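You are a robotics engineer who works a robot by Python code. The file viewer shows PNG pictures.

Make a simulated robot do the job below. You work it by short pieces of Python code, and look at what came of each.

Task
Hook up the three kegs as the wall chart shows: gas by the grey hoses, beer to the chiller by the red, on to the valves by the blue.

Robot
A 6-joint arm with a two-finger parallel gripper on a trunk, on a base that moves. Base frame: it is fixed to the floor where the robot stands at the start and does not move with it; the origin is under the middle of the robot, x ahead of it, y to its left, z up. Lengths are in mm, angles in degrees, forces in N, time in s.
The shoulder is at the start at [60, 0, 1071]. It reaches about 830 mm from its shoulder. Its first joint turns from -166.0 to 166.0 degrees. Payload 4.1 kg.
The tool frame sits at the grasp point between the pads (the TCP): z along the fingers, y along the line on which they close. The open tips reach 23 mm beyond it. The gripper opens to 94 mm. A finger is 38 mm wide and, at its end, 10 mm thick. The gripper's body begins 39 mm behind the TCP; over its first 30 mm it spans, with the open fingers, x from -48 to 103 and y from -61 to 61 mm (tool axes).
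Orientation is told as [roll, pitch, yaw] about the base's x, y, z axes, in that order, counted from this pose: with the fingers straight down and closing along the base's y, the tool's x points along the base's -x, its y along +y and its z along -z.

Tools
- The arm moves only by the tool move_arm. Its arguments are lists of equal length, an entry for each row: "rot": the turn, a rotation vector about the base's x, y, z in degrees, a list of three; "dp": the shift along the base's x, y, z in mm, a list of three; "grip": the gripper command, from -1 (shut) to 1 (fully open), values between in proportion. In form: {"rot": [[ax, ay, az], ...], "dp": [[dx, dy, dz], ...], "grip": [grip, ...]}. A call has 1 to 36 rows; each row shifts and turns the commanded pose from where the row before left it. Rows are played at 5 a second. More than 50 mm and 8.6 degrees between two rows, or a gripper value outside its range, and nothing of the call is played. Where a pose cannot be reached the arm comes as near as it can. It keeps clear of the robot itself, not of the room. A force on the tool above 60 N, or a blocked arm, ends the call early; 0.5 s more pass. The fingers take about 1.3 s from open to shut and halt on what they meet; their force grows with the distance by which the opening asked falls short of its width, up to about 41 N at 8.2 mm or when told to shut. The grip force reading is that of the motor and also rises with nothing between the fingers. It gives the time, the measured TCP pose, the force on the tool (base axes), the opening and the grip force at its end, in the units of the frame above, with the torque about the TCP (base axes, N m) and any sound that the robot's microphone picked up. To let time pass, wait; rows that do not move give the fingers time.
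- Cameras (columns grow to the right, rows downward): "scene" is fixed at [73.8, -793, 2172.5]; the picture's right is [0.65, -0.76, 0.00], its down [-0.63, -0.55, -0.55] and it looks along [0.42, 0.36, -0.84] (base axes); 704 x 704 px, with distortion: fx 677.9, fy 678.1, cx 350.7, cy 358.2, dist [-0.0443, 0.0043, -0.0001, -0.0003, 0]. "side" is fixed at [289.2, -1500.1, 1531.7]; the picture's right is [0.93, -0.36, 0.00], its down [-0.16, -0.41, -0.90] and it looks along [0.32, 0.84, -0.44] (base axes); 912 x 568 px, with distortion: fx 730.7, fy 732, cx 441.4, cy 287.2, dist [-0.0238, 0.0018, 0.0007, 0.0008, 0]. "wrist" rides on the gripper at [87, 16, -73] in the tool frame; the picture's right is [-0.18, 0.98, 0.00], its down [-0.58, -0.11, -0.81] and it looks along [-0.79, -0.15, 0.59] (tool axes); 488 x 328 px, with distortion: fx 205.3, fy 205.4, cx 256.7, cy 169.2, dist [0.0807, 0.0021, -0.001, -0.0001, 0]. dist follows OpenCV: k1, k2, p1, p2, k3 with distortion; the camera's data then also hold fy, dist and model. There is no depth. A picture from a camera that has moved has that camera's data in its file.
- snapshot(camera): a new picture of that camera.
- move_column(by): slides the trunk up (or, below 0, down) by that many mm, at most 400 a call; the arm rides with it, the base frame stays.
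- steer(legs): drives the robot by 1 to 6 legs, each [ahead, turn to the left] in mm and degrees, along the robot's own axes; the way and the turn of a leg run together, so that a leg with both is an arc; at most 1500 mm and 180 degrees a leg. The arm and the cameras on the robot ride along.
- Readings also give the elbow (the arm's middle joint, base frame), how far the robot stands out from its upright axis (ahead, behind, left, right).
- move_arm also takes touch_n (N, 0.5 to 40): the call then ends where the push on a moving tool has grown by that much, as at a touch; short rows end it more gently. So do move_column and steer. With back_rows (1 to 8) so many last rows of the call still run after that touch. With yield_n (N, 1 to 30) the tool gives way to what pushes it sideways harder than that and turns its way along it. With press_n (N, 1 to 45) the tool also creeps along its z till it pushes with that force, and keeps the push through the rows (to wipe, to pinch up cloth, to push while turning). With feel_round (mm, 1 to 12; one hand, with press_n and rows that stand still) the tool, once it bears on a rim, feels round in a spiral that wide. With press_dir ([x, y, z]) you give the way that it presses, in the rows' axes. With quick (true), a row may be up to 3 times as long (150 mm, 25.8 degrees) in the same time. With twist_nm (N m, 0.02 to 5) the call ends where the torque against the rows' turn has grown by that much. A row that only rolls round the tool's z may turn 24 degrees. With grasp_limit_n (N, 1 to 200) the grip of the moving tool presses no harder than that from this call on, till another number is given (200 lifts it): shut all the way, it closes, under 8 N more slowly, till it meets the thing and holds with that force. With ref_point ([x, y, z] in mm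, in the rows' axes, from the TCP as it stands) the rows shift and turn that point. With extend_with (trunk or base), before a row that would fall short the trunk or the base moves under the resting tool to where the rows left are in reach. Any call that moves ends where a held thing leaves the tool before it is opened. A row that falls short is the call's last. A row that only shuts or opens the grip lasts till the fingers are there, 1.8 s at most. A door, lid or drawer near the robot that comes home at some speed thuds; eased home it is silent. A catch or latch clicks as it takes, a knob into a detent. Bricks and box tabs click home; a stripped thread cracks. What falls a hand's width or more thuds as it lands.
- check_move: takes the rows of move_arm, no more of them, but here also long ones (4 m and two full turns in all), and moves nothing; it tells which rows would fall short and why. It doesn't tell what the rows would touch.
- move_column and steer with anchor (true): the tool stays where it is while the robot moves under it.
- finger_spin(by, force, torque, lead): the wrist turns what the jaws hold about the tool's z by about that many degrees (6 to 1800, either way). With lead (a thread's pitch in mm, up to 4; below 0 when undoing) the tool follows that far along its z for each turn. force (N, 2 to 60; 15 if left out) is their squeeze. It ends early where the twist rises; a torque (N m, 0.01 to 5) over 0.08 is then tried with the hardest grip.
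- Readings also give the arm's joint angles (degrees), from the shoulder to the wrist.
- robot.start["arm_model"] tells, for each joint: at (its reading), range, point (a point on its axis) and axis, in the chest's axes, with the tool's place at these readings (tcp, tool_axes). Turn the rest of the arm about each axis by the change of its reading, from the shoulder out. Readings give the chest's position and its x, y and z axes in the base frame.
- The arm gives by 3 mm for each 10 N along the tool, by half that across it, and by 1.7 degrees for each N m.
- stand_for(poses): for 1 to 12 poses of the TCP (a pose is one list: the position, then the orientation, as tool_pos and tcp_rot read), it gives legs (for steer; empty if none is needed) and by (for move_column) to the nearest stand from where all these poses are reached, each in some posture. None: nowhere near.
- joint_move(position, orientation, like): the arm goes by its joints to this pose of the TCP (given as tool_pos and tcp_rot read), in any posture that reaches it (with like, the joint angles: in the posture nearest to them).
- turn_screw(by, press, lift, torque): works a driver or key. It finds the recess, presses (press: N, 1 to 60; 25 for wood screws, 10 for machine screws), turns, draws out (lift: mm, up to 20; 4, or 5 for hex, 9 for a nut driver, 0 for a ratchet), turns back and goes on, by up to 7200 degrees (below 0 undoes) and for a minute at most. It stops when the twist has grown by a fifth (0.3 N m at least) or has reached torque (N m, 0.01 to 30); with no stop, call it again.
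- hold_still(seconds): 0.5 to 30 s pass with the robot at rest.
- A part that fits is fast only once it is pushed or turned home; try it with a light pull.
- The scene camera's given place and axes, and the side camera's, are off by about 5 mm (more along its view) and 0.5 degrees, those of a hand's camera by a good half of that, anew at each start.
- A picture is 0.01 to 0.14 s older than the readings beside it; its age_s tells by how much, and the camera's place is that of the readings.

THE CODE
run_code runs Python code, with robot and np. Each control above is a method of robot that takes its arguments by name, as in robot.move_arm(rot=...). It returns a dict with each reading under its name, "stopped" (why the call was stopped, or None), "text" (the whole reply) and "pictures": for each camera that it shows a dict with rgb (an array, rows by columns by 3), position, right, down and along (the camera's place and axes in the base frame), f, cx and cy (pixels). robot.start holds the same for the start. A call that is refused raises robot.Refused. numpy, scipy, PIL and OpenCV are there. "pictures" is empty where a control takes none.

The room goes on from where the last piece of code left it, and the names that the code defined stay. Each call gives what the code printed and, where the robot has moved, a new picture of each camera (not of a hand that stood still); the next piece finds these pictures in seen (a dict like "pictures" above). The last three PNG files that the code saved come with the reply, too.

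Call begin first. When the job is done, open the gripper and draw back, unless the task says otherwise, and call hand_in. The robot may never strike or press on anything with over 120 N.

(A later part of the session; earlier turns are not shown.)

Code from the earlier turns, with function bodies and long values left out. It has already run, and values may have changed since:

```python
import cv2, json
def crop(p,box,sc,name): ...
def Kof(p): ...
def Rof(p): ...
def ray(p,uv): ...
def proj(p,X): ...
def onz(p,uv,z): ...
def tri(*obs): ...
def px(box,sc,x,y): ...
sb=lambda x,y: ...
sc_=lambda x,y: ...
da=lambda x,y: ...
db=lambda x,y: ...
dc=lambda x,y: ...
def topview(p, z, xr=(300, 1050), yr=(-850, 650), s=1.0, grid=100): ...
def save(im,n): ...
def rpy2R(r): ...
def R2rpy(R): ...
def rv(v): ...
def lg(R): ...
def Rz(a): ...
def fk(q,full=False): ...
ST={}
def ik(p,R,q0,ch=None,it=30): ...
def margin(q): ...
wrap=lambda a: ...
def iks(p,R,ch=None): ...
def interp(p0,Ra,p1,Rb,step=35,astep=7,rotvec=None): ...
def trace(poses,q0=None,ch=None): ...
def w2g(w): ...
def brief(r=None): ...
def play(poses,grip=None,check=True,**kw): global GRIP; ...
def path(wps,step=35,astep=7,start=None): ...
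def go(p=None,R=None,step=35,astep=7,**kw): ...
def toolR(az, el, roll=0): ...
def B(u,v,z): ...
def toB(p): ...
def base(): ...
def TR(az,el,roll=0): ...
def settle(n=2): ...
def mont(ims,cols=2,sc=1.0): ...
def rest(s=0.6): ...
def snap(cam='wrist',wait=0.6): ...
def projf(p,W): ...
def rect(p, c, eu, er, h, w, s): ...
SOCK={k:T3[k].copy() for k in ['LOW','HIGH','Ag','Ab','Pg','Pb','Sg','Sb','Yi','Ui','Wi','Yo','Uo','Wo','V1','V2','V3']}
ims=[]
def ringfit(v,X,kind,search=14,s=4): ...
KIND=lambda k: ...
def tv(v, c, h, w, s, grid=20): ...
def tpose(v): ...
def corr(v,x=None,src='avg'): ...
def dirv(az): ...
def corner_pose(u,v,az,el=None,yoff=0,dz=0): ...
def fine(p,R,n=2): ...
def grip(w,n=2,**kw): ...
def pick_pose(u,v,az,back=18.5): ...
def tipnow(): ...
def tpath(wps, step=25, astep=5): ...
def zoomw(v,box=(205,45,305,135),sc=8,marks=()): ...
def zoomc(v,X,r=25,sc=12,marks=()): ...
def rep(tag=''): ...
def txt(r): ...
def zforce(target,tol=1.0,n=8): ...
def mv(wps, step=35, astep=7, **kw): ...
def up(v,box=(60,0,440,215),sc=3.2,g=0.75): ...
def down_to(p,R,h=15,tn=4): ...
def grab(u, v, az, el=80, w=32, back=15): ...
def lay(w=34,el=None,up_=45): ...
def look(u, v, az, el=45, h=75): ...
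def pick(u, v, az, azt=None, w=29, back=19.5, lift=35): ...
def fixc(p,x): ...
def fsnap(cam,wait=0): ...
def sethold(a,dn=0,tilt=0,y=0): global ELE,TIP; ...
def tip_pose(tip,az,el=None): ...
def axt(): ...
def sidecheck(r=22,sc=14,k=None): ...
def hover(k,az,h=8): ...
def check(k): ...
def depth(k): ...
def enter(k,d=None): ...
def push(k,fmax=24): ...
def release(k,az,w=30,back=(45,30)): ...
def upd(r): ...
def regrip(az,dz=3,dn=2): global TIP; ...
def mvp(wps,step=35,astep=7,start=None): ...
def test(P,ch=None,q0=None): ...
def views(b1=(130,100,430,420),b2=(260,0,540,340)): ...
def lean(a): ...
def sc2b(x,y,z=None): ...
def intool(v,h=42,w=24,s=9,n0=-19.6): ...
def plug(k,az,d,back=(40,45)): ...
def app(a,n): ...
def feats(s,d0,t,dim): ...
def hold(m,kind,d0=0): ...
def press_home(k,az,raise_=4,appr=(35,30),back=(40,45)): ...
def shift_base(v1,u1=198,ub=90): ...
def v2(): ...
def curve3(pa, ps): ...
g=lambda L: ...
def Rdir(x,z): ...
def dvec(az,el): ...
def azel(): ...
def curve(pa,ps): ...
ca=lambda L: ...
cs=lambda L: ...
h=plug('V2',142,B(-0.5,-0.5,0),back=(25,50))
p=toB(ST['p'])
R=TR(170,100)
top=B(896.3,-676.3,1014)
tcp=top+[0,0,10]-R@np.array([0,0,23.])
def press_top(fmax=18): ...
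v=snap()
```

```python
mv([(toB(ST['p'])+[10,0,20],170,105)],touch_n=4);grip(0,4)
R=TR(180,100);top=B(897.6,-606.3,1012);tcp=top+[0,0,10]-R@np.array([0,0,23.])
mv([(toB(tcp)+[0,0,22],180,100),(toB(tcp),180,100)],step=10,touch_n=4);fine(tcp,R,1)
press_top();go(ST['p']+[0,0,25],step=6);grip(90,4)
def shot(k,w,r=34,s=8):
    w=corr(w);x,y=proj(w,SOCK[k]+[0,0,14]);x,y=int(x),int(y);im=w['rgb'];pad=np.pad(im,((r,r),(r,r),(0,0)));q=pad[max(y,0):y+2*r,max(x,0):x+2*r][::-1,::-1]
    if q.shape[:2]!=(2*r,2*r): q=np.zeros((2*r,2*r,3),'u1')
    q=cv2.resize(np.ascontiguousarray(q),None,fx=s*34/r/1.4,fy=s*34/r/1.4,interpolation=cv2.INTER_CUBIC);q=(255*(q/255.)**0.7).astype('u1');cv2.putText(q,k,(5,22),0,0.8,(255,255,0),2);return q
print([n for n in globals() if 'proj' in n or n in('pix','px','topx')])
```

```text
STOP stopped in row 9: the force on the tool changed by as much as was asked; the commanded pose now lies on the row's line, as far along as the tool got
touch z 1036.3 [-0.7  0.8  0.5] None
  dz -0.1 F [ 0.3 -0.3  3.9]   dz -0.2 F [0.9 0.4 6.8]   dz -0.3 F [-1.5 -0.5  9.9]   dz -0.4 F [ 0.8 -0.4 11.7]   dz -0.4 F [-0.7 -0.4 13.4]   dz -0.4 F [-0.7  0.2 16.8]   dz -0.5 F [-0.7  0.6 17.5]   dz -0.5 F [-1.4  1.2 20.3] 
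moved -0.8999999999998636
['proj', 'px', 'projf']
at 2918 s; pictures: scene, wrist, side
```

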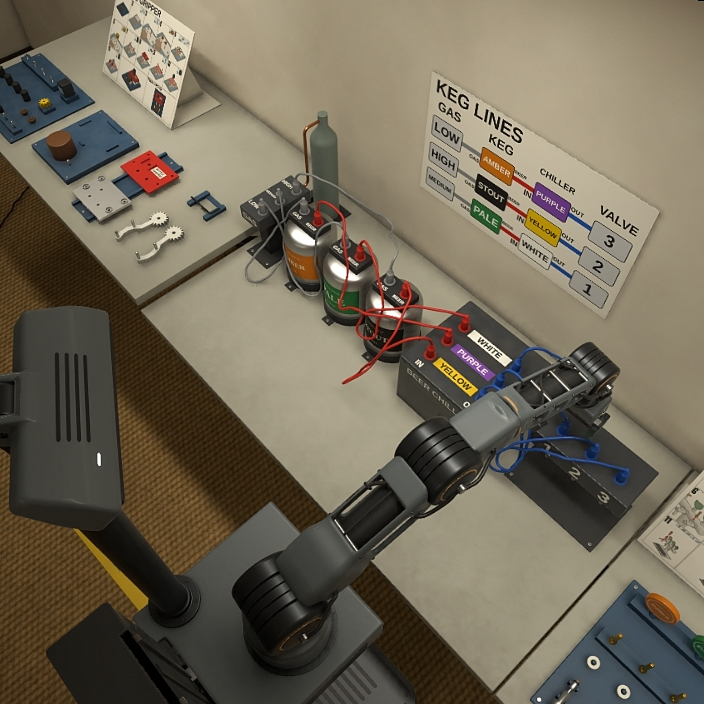

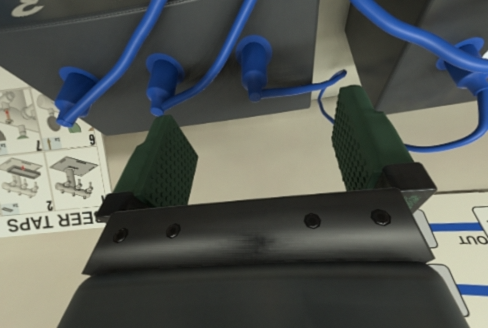

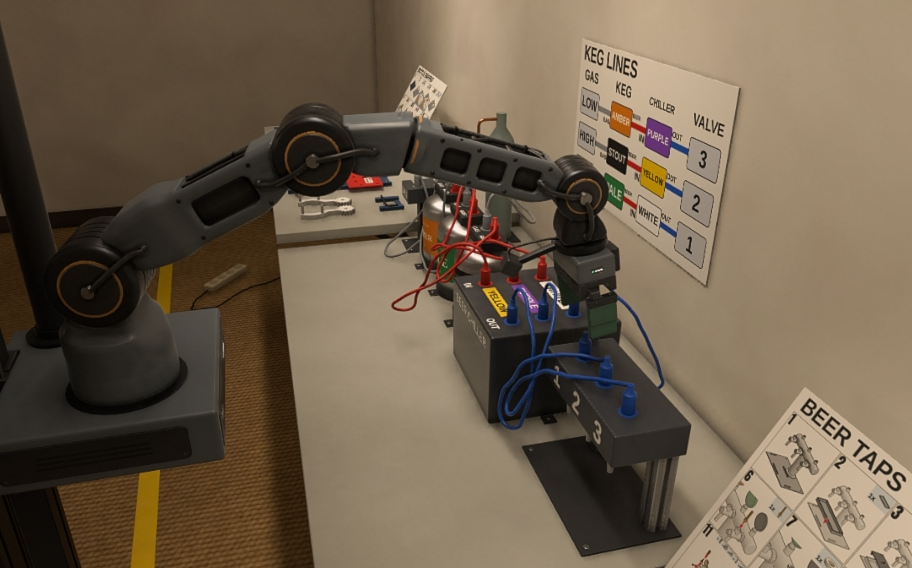

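```python
mv([(toB(ST['p'])+[-20,0,50],180,105),(np.array([780,-500,1130]),180,105),(np.array([790,-366,1080]),180,115),(np.array([840,-366,1010]),180,122)],grip=w2g(20),touch_n=4);rest(0.5)
w=snap();save(up(w,(0,0,488,200),3.2),'a.png')
ims=[shot(k,w) for k in('Wi','Ui','Yi','Wo','Uo','Yo')]
save(mont(ims,3),'b.png');brief()
```

```text
Traceback (most recent call last):
  File "code219", line 3, in <module>
    ims=[shot(k,w) for k in('Wi','Ui','Yi','Wo','Uo','Yo')]
         ~~~~^^^^^
  File "code218", line 6, in shot
    w=corr(w);x,y=proj(w,SOCK[k]+[0,0,14]);x,y=int(x),int(y);im=w['rgb'];pad=np.pad(im,((r,r),(r,r),(0,0)));q=pad[max(y,0):y+2*r,max(x,0):x+2*r][::-1,::-1]
              ^^^
ValueError: not enough values to unpack (expected 2, got 1)
at 2936 s; pictures: scene, wrist, side, a.png
```

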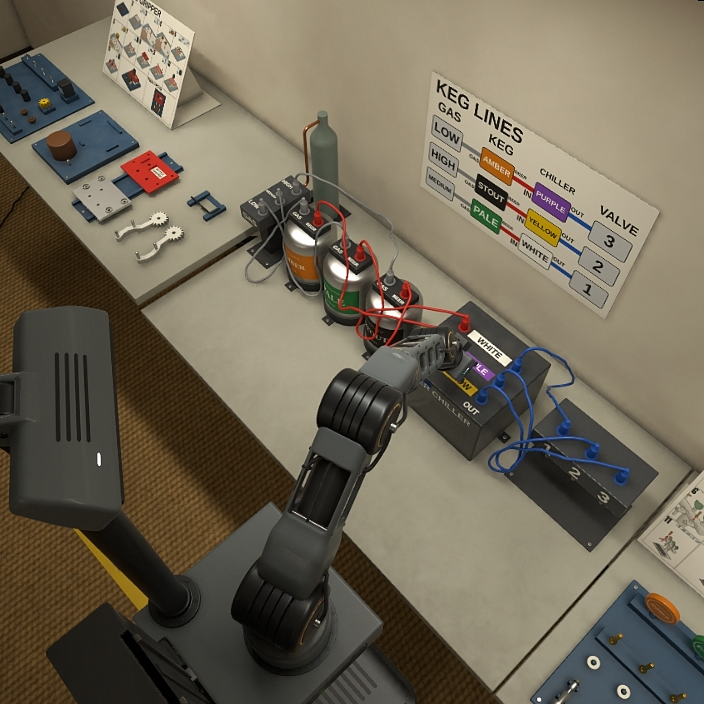

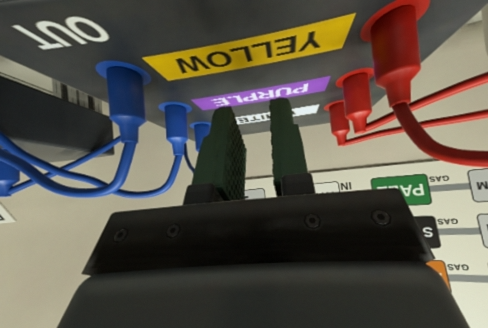

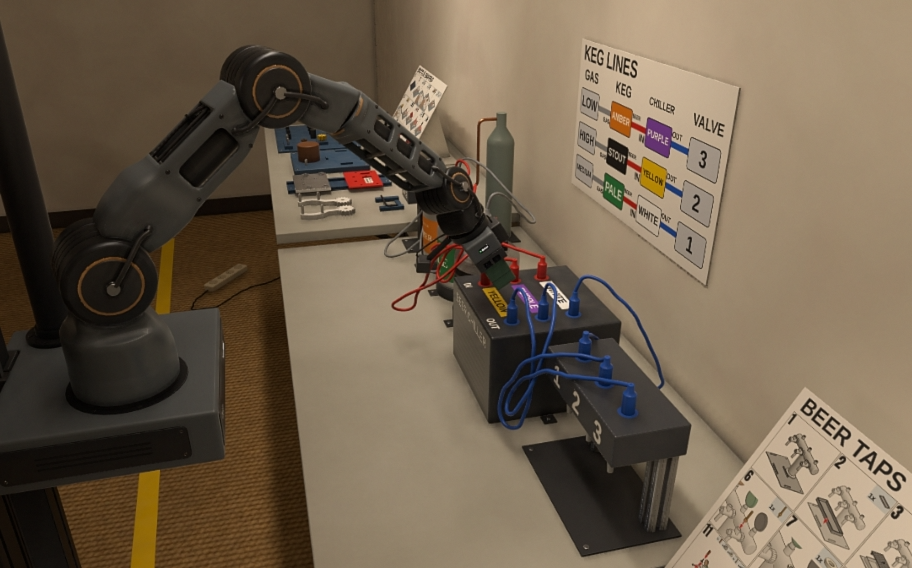

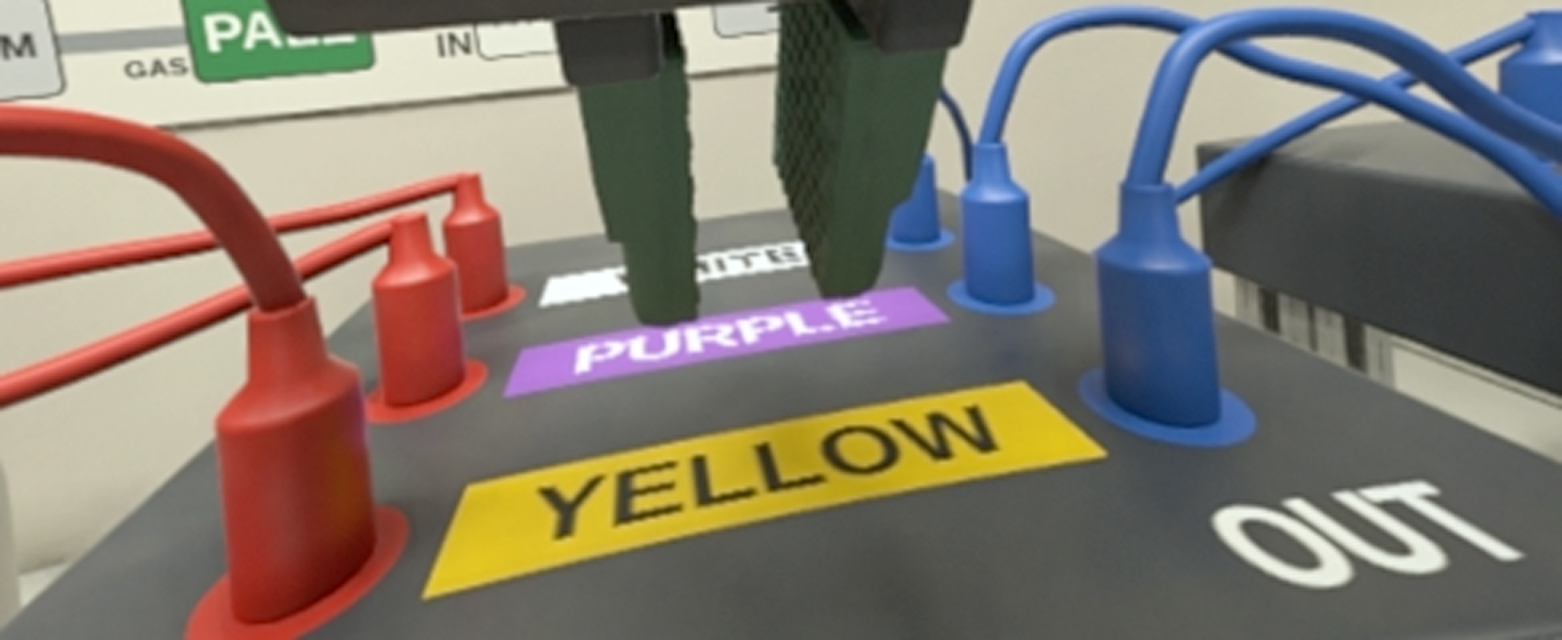

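```python
for k in SOCK: print(k,toB(SOCK[k]))
mv([(np.array([800,-366,1080]),180,115),(np.array([680,-440,1130]),180,100),(np.array([538,-535,1150]),180,90)],touch_n=5);brief()
shift_base(60);brief()
```

```text
LOW [844.7 298.5 950. ]
HIGH [954.5 298.4 950. ]
Ag [904.5 204.4 980. ]
Ab [904.5 152.5 980. ]
Pg [904.4  52.7 980. ]
Pb [904.4   0.8 980. ]
Sg [904.2 -99.4 980. ]
Sb [ 904.2 -151.2  980. ]
Yi [ 843.6 -290.2  949.2]
Ui [ 898.4 -290.8  949.4]
Wi [ 953.2 -291.5  949.7]
Yo [ 843.  -442.2  949.4]
Uo [ 897.8 -441.   949.6]
Wo [ 952.4 -442.2  950. ]
V1 [ 898.  -606.3  970. ]
V2 [ 895.8 -675.7  970. ]
V3 [ 897.2 -746.7  970. ]
MED [899.7 298.4 950. ]
t 2952.6 p [ 468.8 -598.2 1150. ] rpy [-0.1, -0.1, -7.6] F [ 0.6  0.5 -0.2] w 19.7 0.1 q [  2.  -11.9 131.5  -0.2  60.2  -0.6] stop: None
[189.7  57.7  -0.7] None
t 2967.2 p [ 538.5  -29.2 1149.5] rpy [-0.2, 0.0, -9.2] F [0.5 0.2 0.1] w 19.7 0.0 q [  1.9 -11.7 131.4  -0.2  60.2  -0.5] stop: None
at 2967 s; pictures: scene, wrist, side
```

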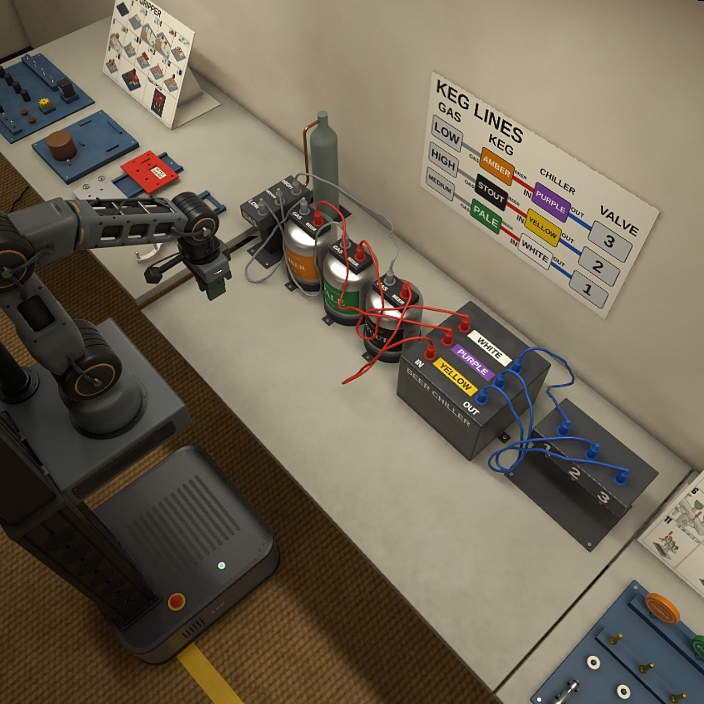

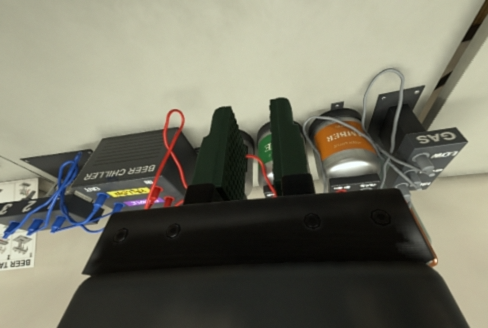

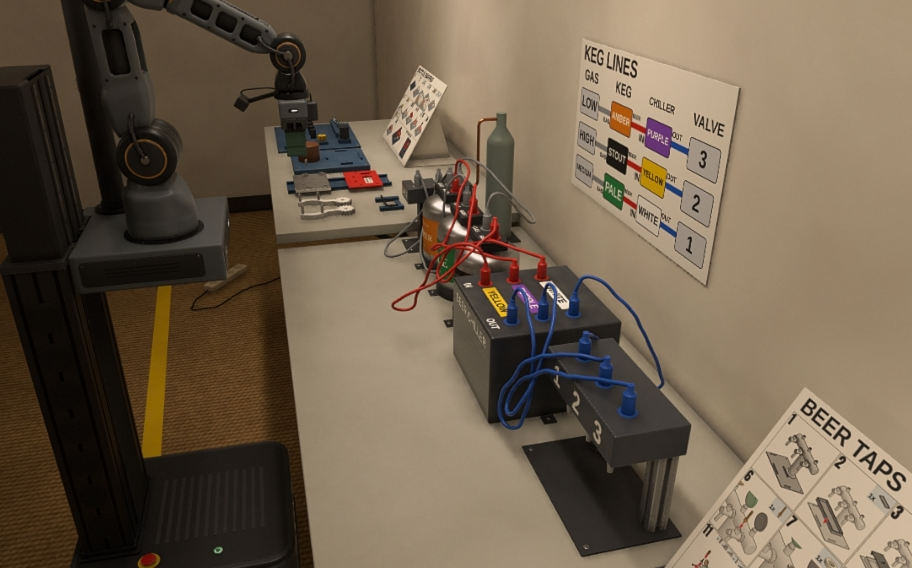

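```python
def shot(k,w,r=30):
    w_=corr(w);x,y=np.ravel(proj(w_,SOCK[k]+[0,0,14]));x,y=int(x),int(y);pad=np.pad(w['rgb'],((r+200,r+200),(r+200,r+200),(0,0)));q=pad[y+200:y+200+2*r,x+200:x+200+2*r][::-1,::-1]
    q=cv2.resize(np.ascontiguousarray(q),(400,400),interpolation=cv2.INTER_CUBIC);q=(255*(q/255.)**0.75).astype('u1');cv2.putText(q,k,(5,22),0,0.8,(255,255,0),2);return q
ims=[];full=[]
mv([(np.array([720,-125,1140]),180,110)],grip=1,touch_n=4)
for vv,u_,z_,ks in((-135,850,1110,('Sg','Sb')),(17,850,1110,('Pg','Pb')),(168,850,1110,('Ag','Ab')),(330,835,1075,('LOW','MED','HIGH'))):
    mv([(np.array([u_,vv,1115]),180,116),(np.array([u_,vv,z_]),180,116)],touch_n=4);rest(0.5);w=snap();brief()
    ims+=[shot(k,w) for k in ks];full.append(up(w,(60,0,460,200),2))
save(mont(ims,3),'a.png');save(mont(full,2),'b.png')
```

```text
t 2984.4 p [ 827.4 -238.6 1110.3] rpy [-0.4, -25.6, -6.6] F [-0.4  0.1 -0.4] w 93.9 0.1 q [ 18.9  39.5  73.3  11.8  43.5 -26.9] stop: None
t 2992.3 p [ 844.7  -87.  1108.1] rpy [0.2, -26.2, -7.4] F [ 0.2  0.3 -0.1] w 93.9 0.0 q [ 3.  33.4 83.7  2.9 36.9 -5.6] stop: None
t 3000.0 p [ 864.6   62.1 1110.6] rpy [0.2, -26.2, -7.4] F [-0.4 -0.5 -0.2] w 93.9 0.1 q [-13.4  35.6  79.7  -8.5  39.5  18.1] stop: None
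t 3009.6 p [ 869.6  223.4 1075. ] rpy [-0.3, -25.8, -6.6] F [-0.2  0.2 -0.7] w 93.9 0.0 q [-29.7  46.8  66.8 -17.4  44.9  38.5] stop: None
at 3010 s; pictures: scene, wrist, side, a.png, b.png
```

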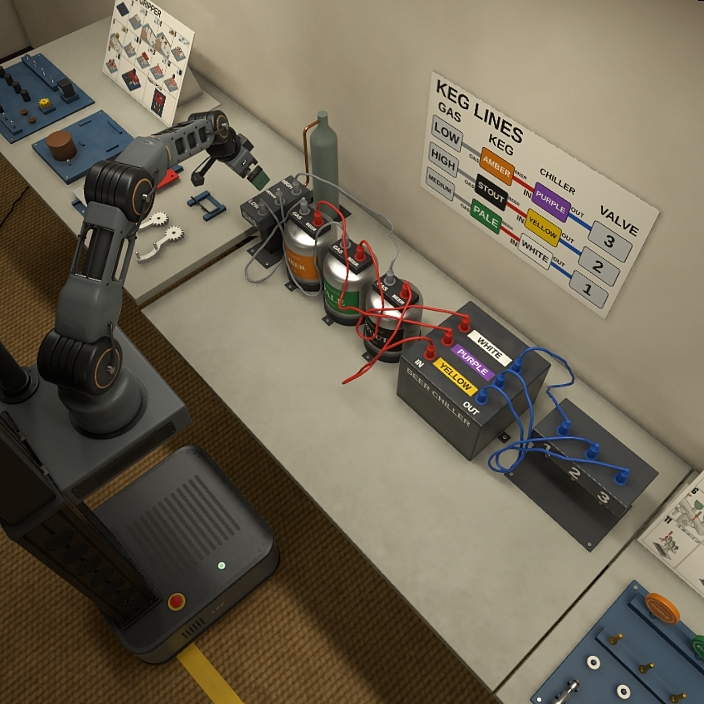

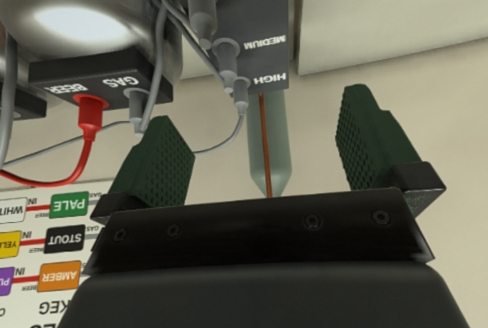

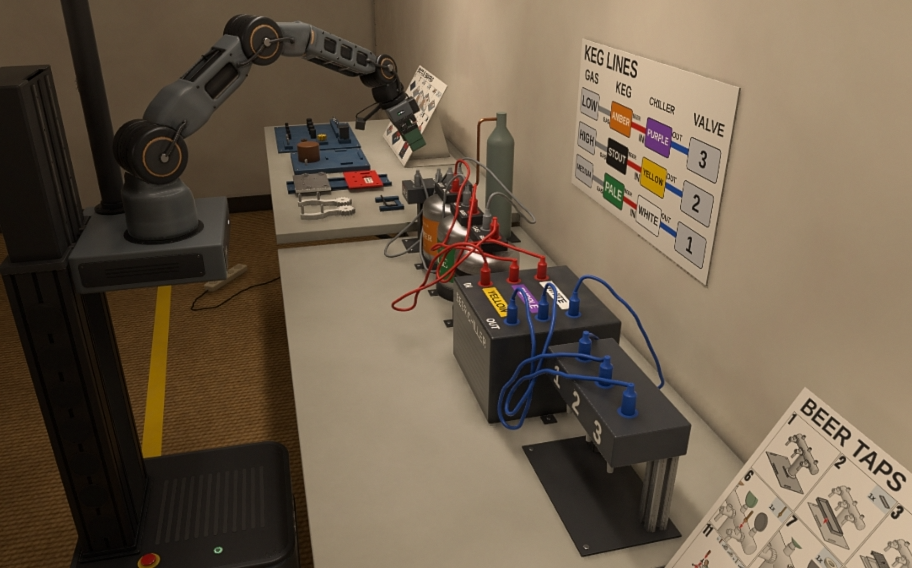

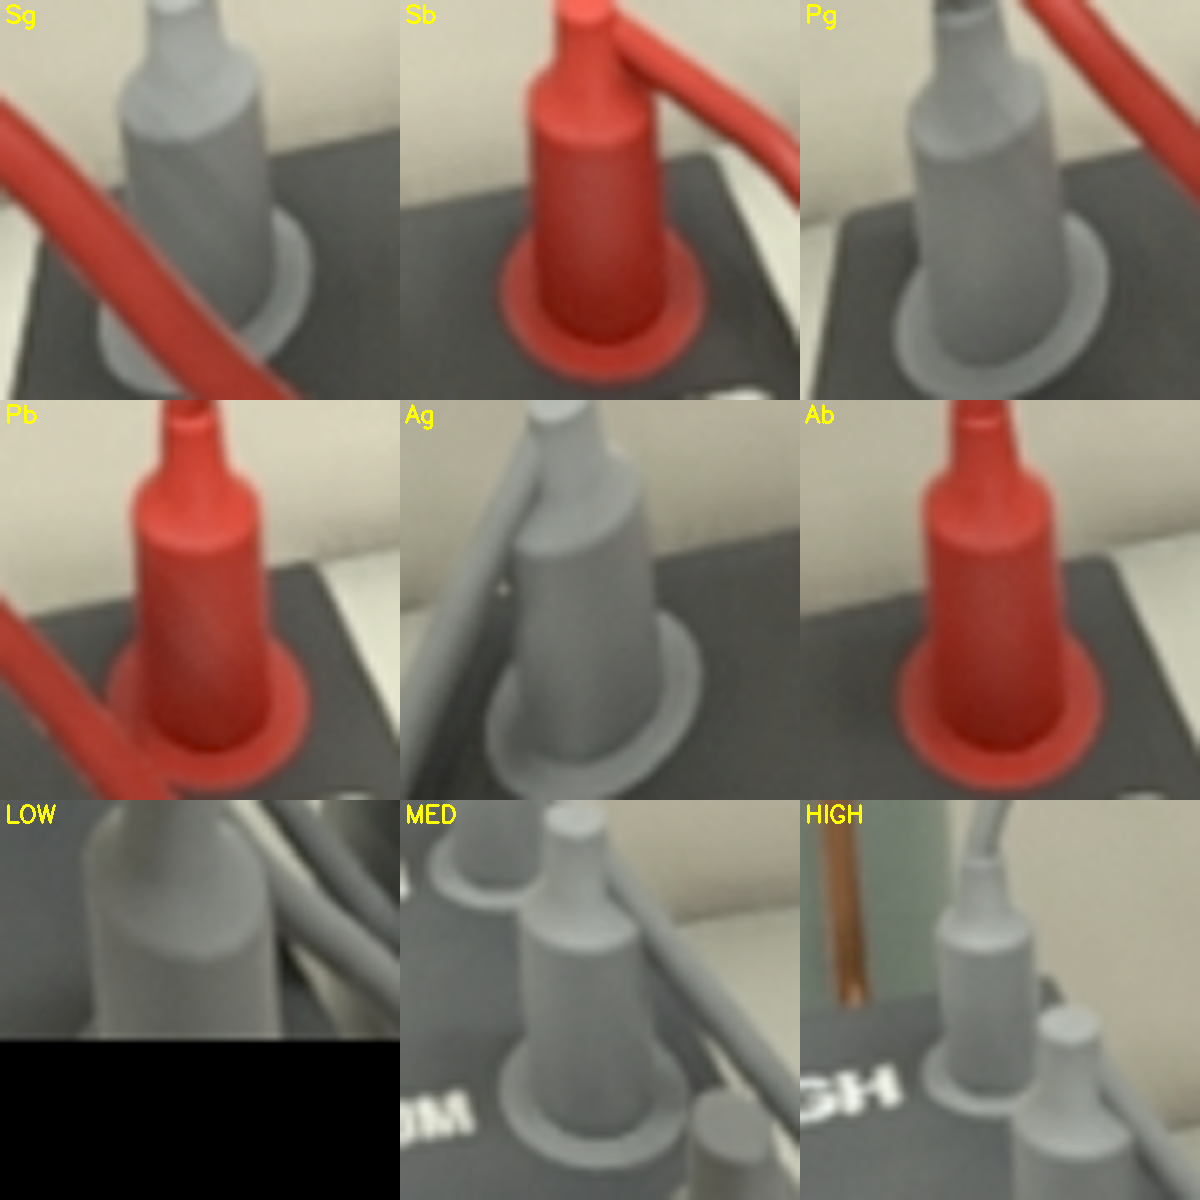

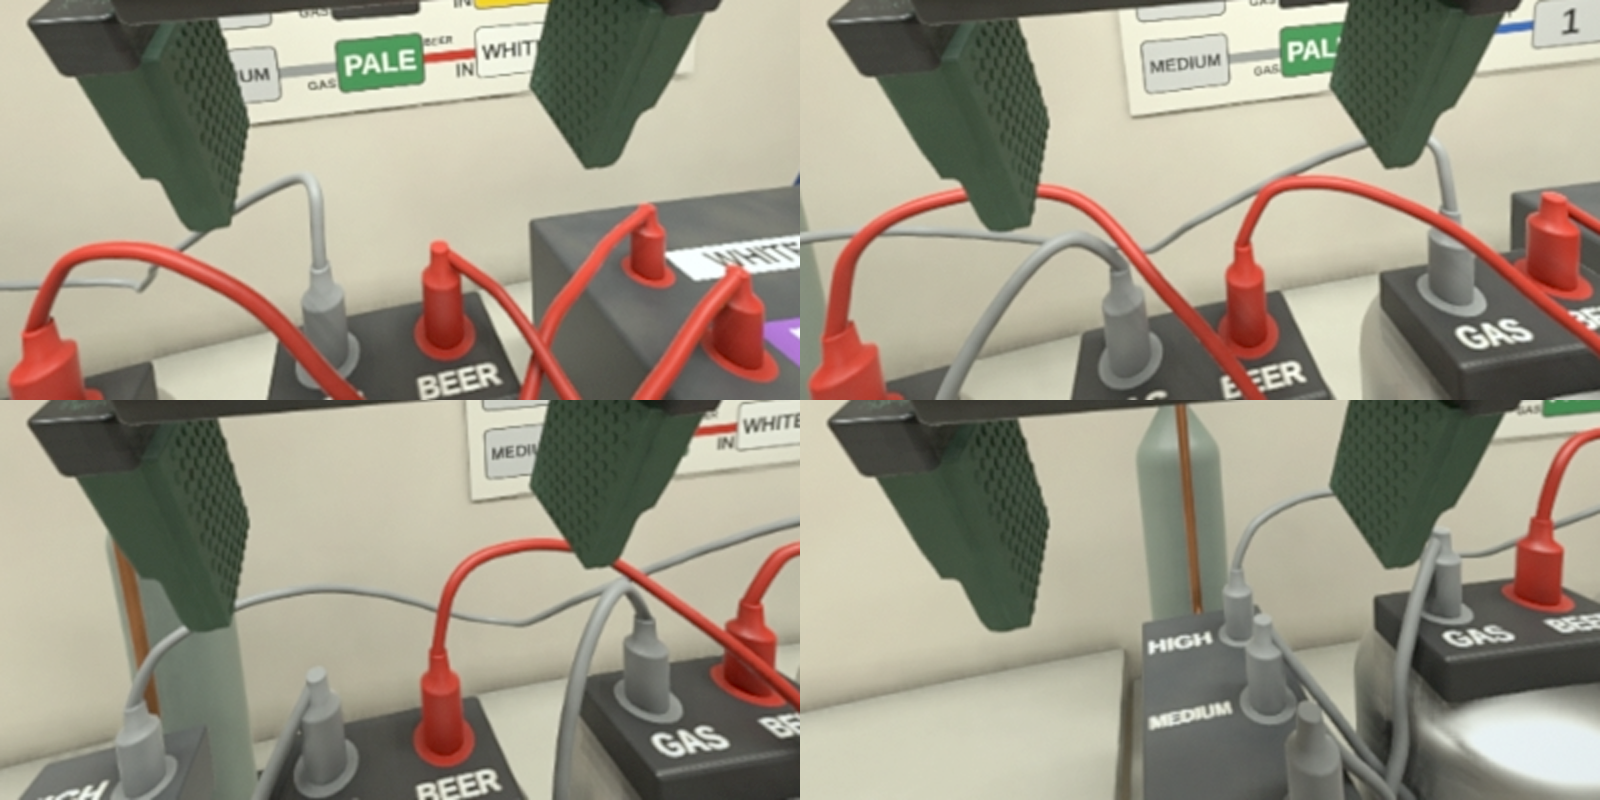

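```python
mv([(np.array([760,320,1075]),180,116),(np.array([790,320,1020]),180,116)],touch_n=4);rest(0.5);w1=snap()
mv([(np.array([720,280,1020]),180,116),(np.array([700,215,950]),180,120)],touch_n=4);rest(0.5);w2=snap()
mv([(np.array([700,330,950]),160,120)],touch_n=4);rest(0.5);w3=snap()
save(mont([shot('LOW',w1,36),shot('MED',w1,26)],2),'a.png');save(up(w2,(60,0,460,200),3.6),'b.png');save(up(w3,(60,0,460,200),3.6),'c.png');brief()
```

```text
t 3031.4 p [737.6 239.6 952.1] rpy [0.0, -30.3, -27.0] F [ 0.   0.8 -0.1] w 93.9 0.1 q [-41.1  43.7  98.8 -53.2  33.  104.7] stop: None
at 3031 s; pictures: scene, wrist, side, a.png, b.png, c.png
```

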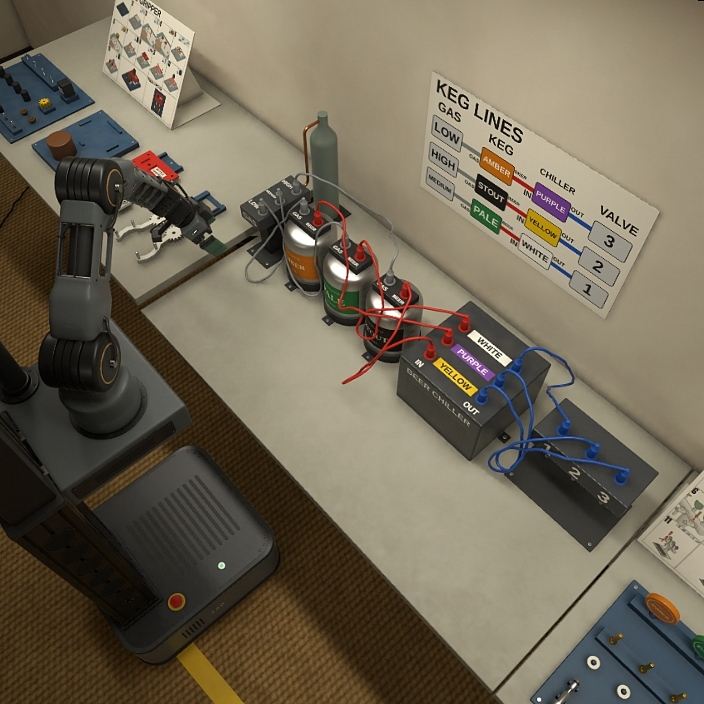

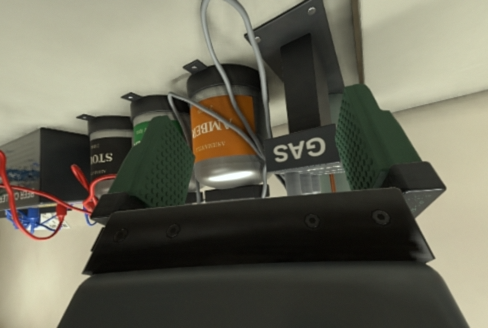

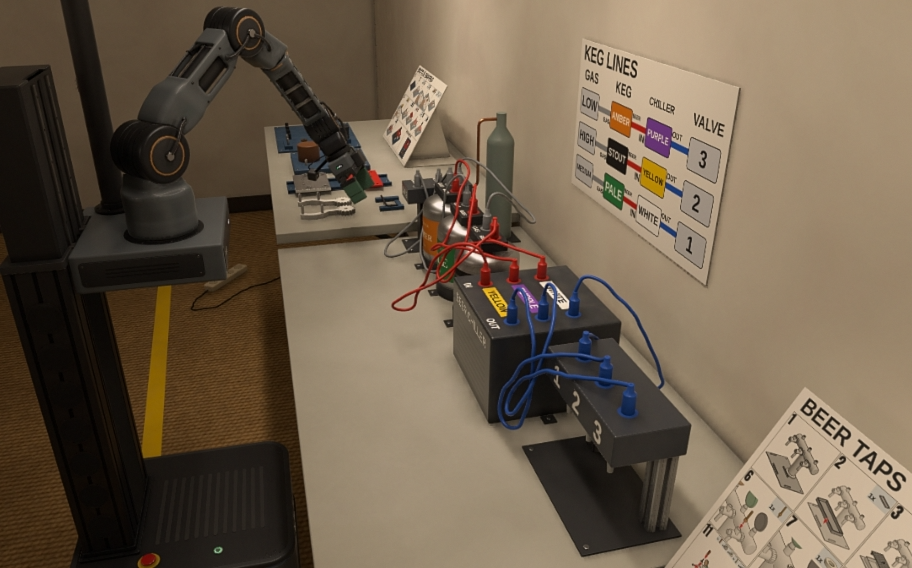

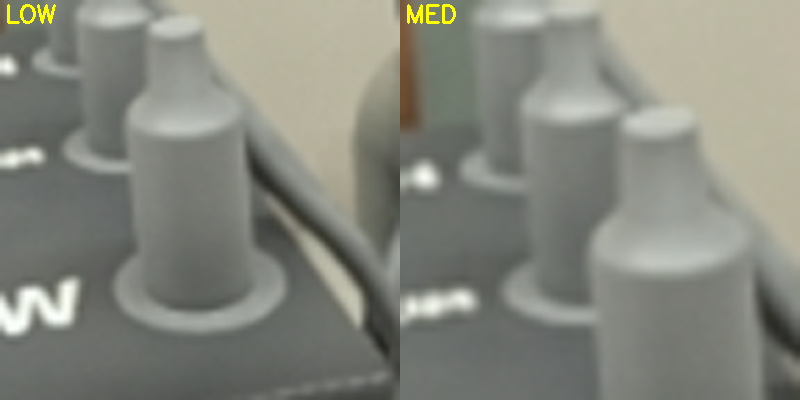

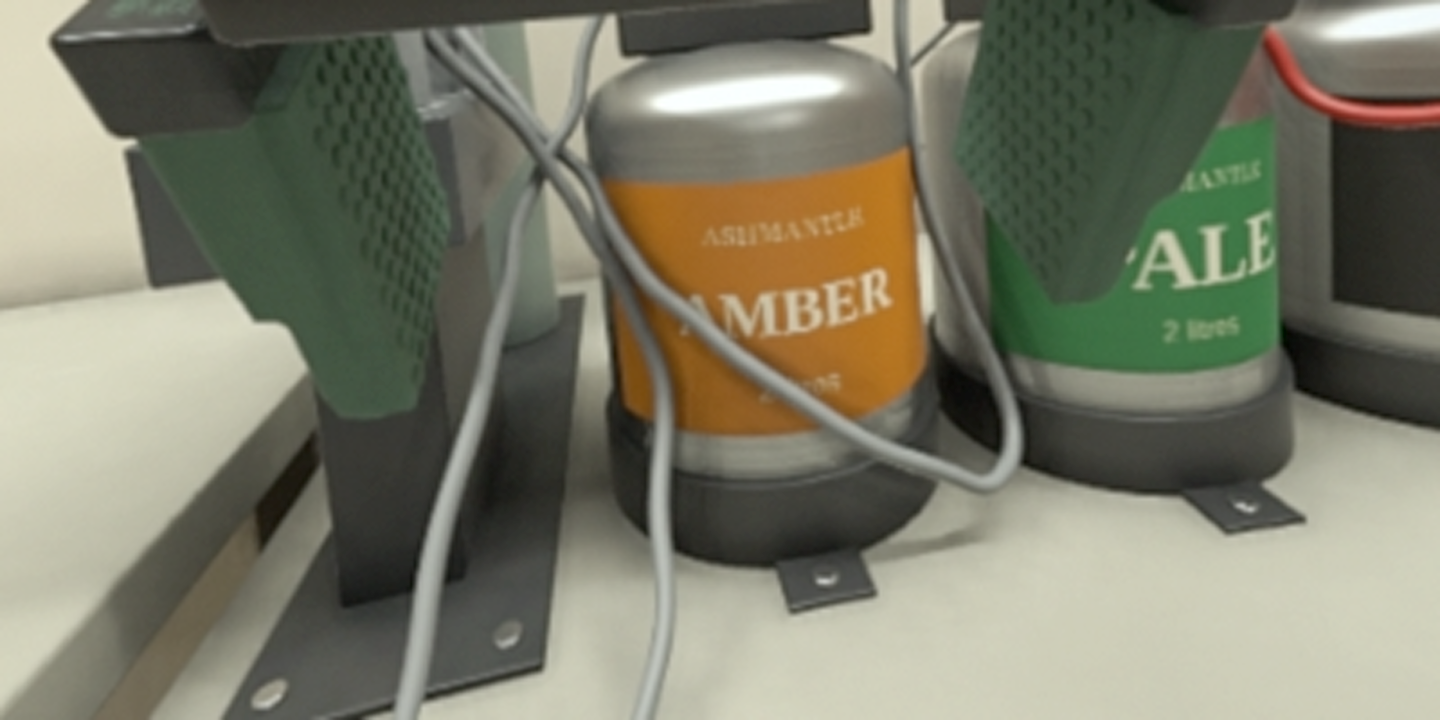

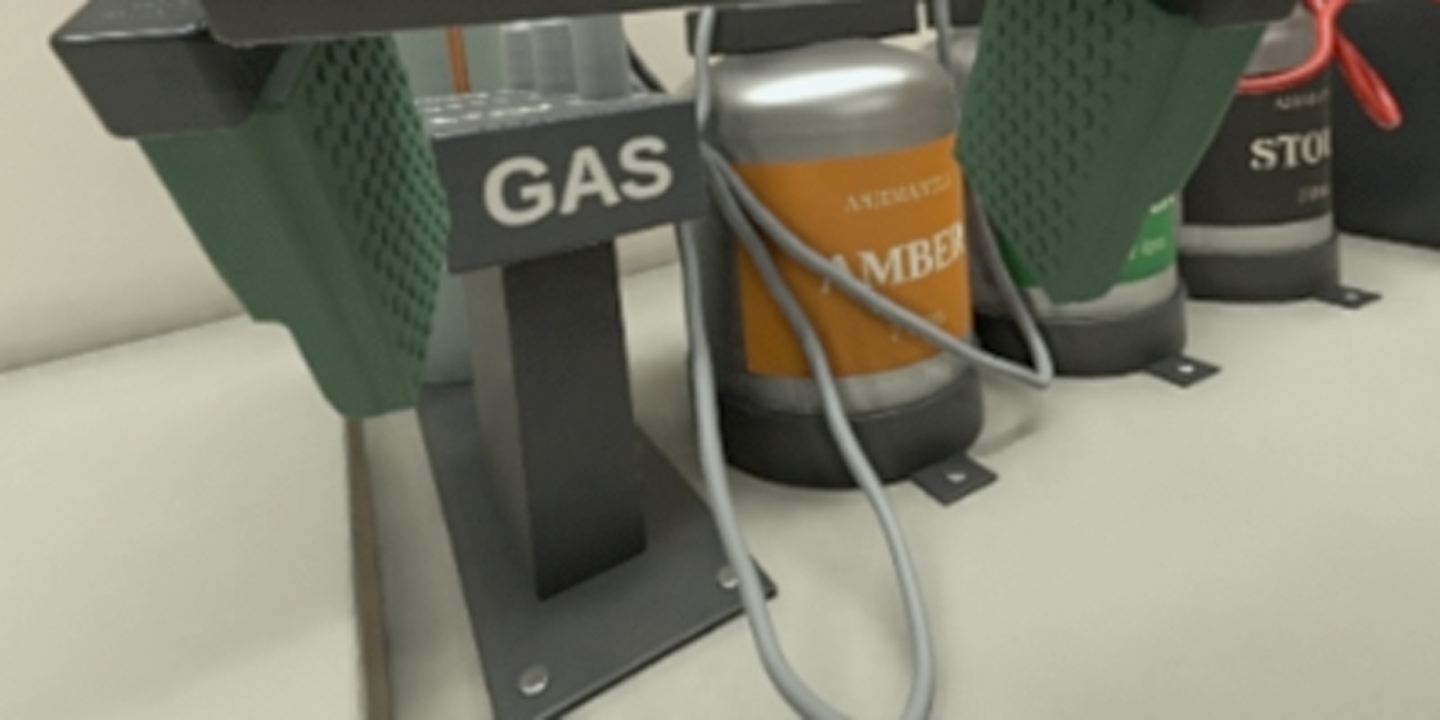

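```python
mv([(np.array([640,250,1030]),175,108),(np.array([530,60,1150]),180,90)],grip=1,touch_n=5);rest(2);brief()
A=snap('scene',0);A0=robot.start['pictures']['scene']
save(mont([A0['rgb'],A['rgb']],2),'a.png');crop(A,(230,60,680,560),2.6,'b.png')
```

```text
t 3049.0 p [ 530.3   -4.8 1149.7] rpy [0.0, -0.2, -7.2] F [-1.2  0.9  0.3] w 93.9 0.1 q [ -2.7 -13.6 133.    0.   60.4   2.1] stop: None
at 3049 s; pictures: scene, wrist, side, a.png, b.png
```

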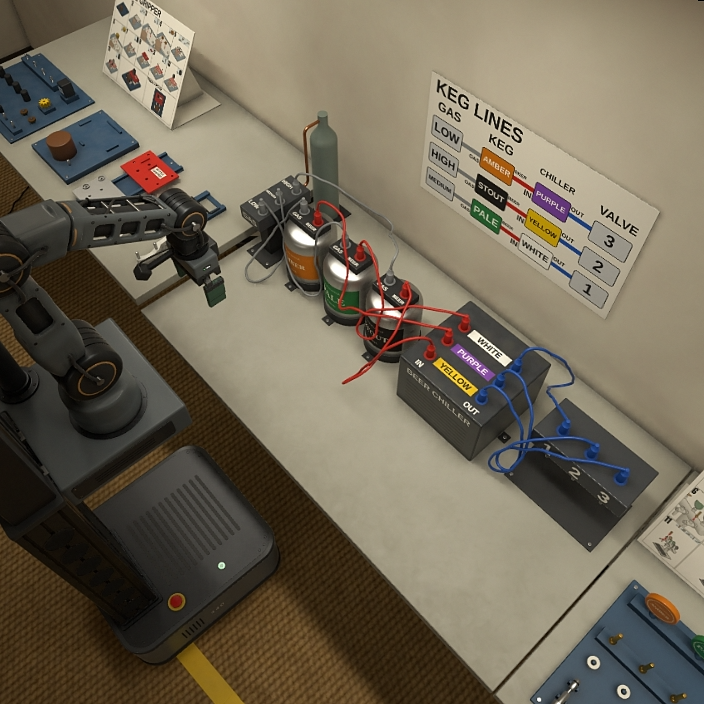

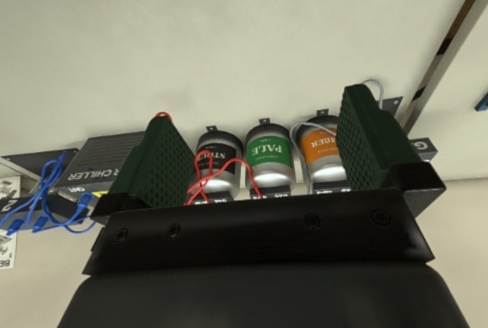

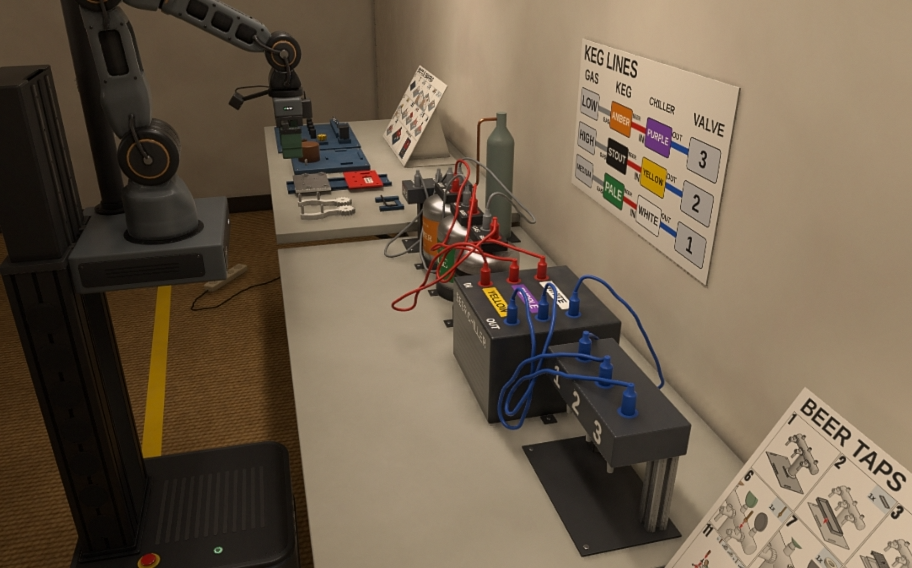

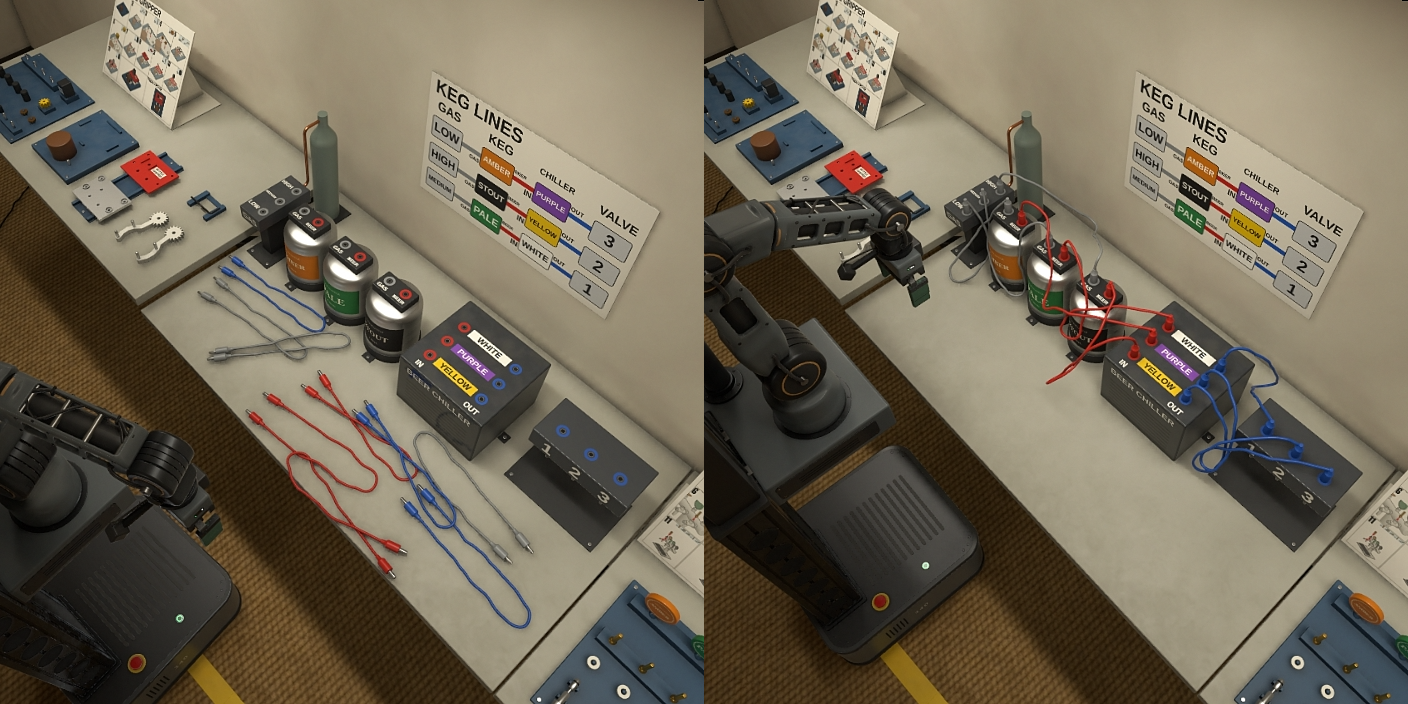

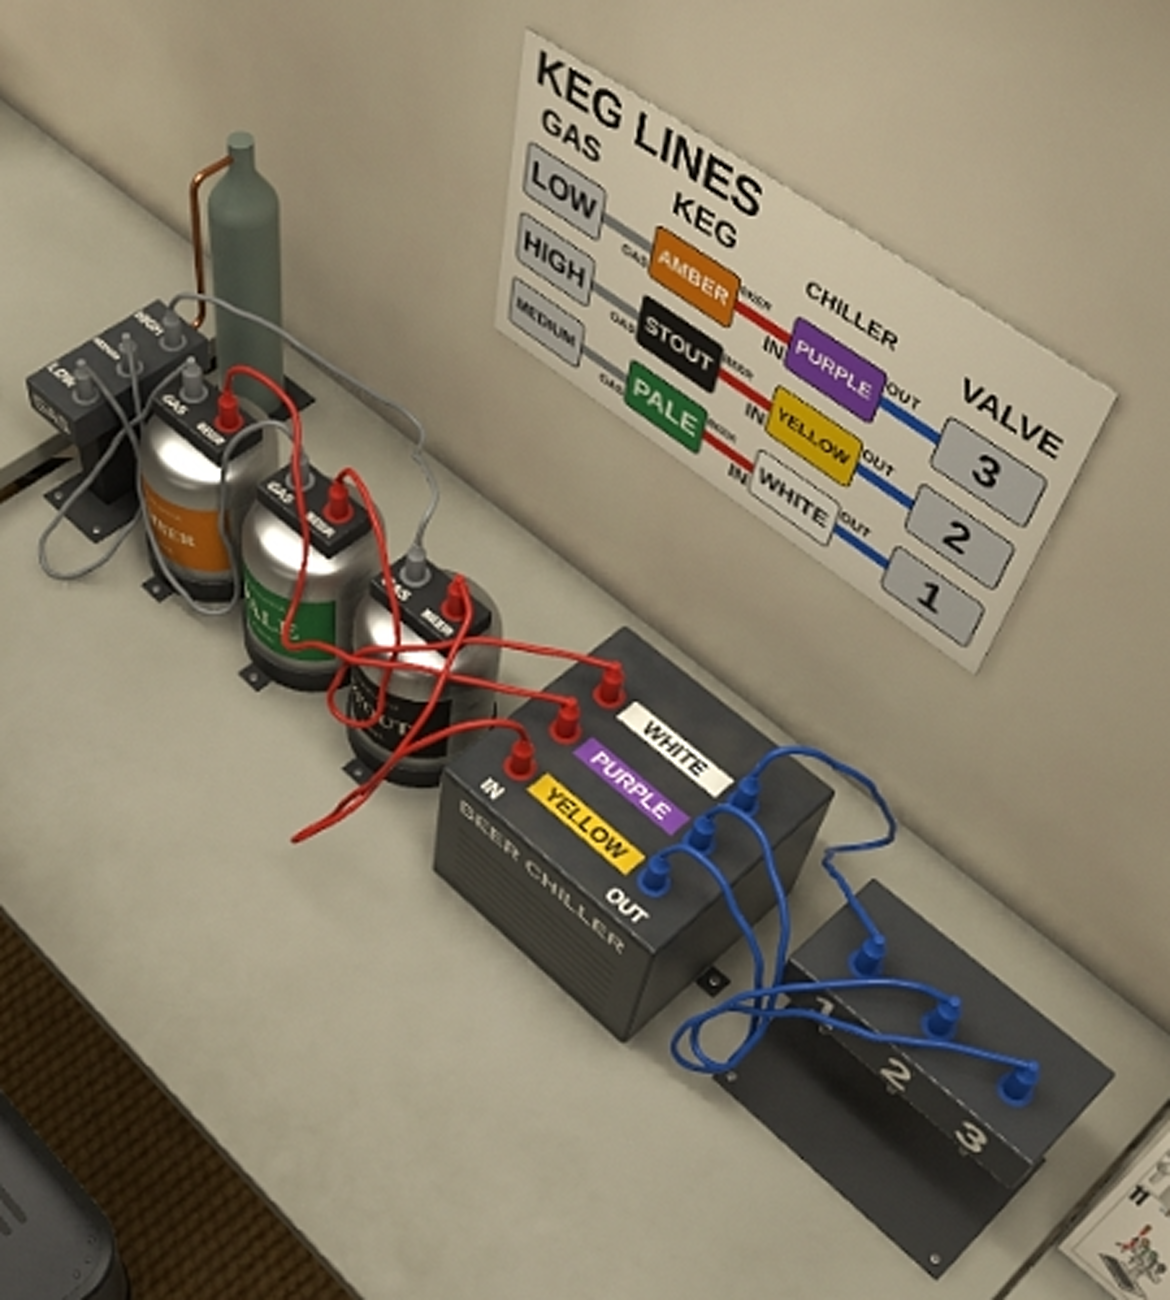

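Request:
hand_in()

```text
Handed in.
```

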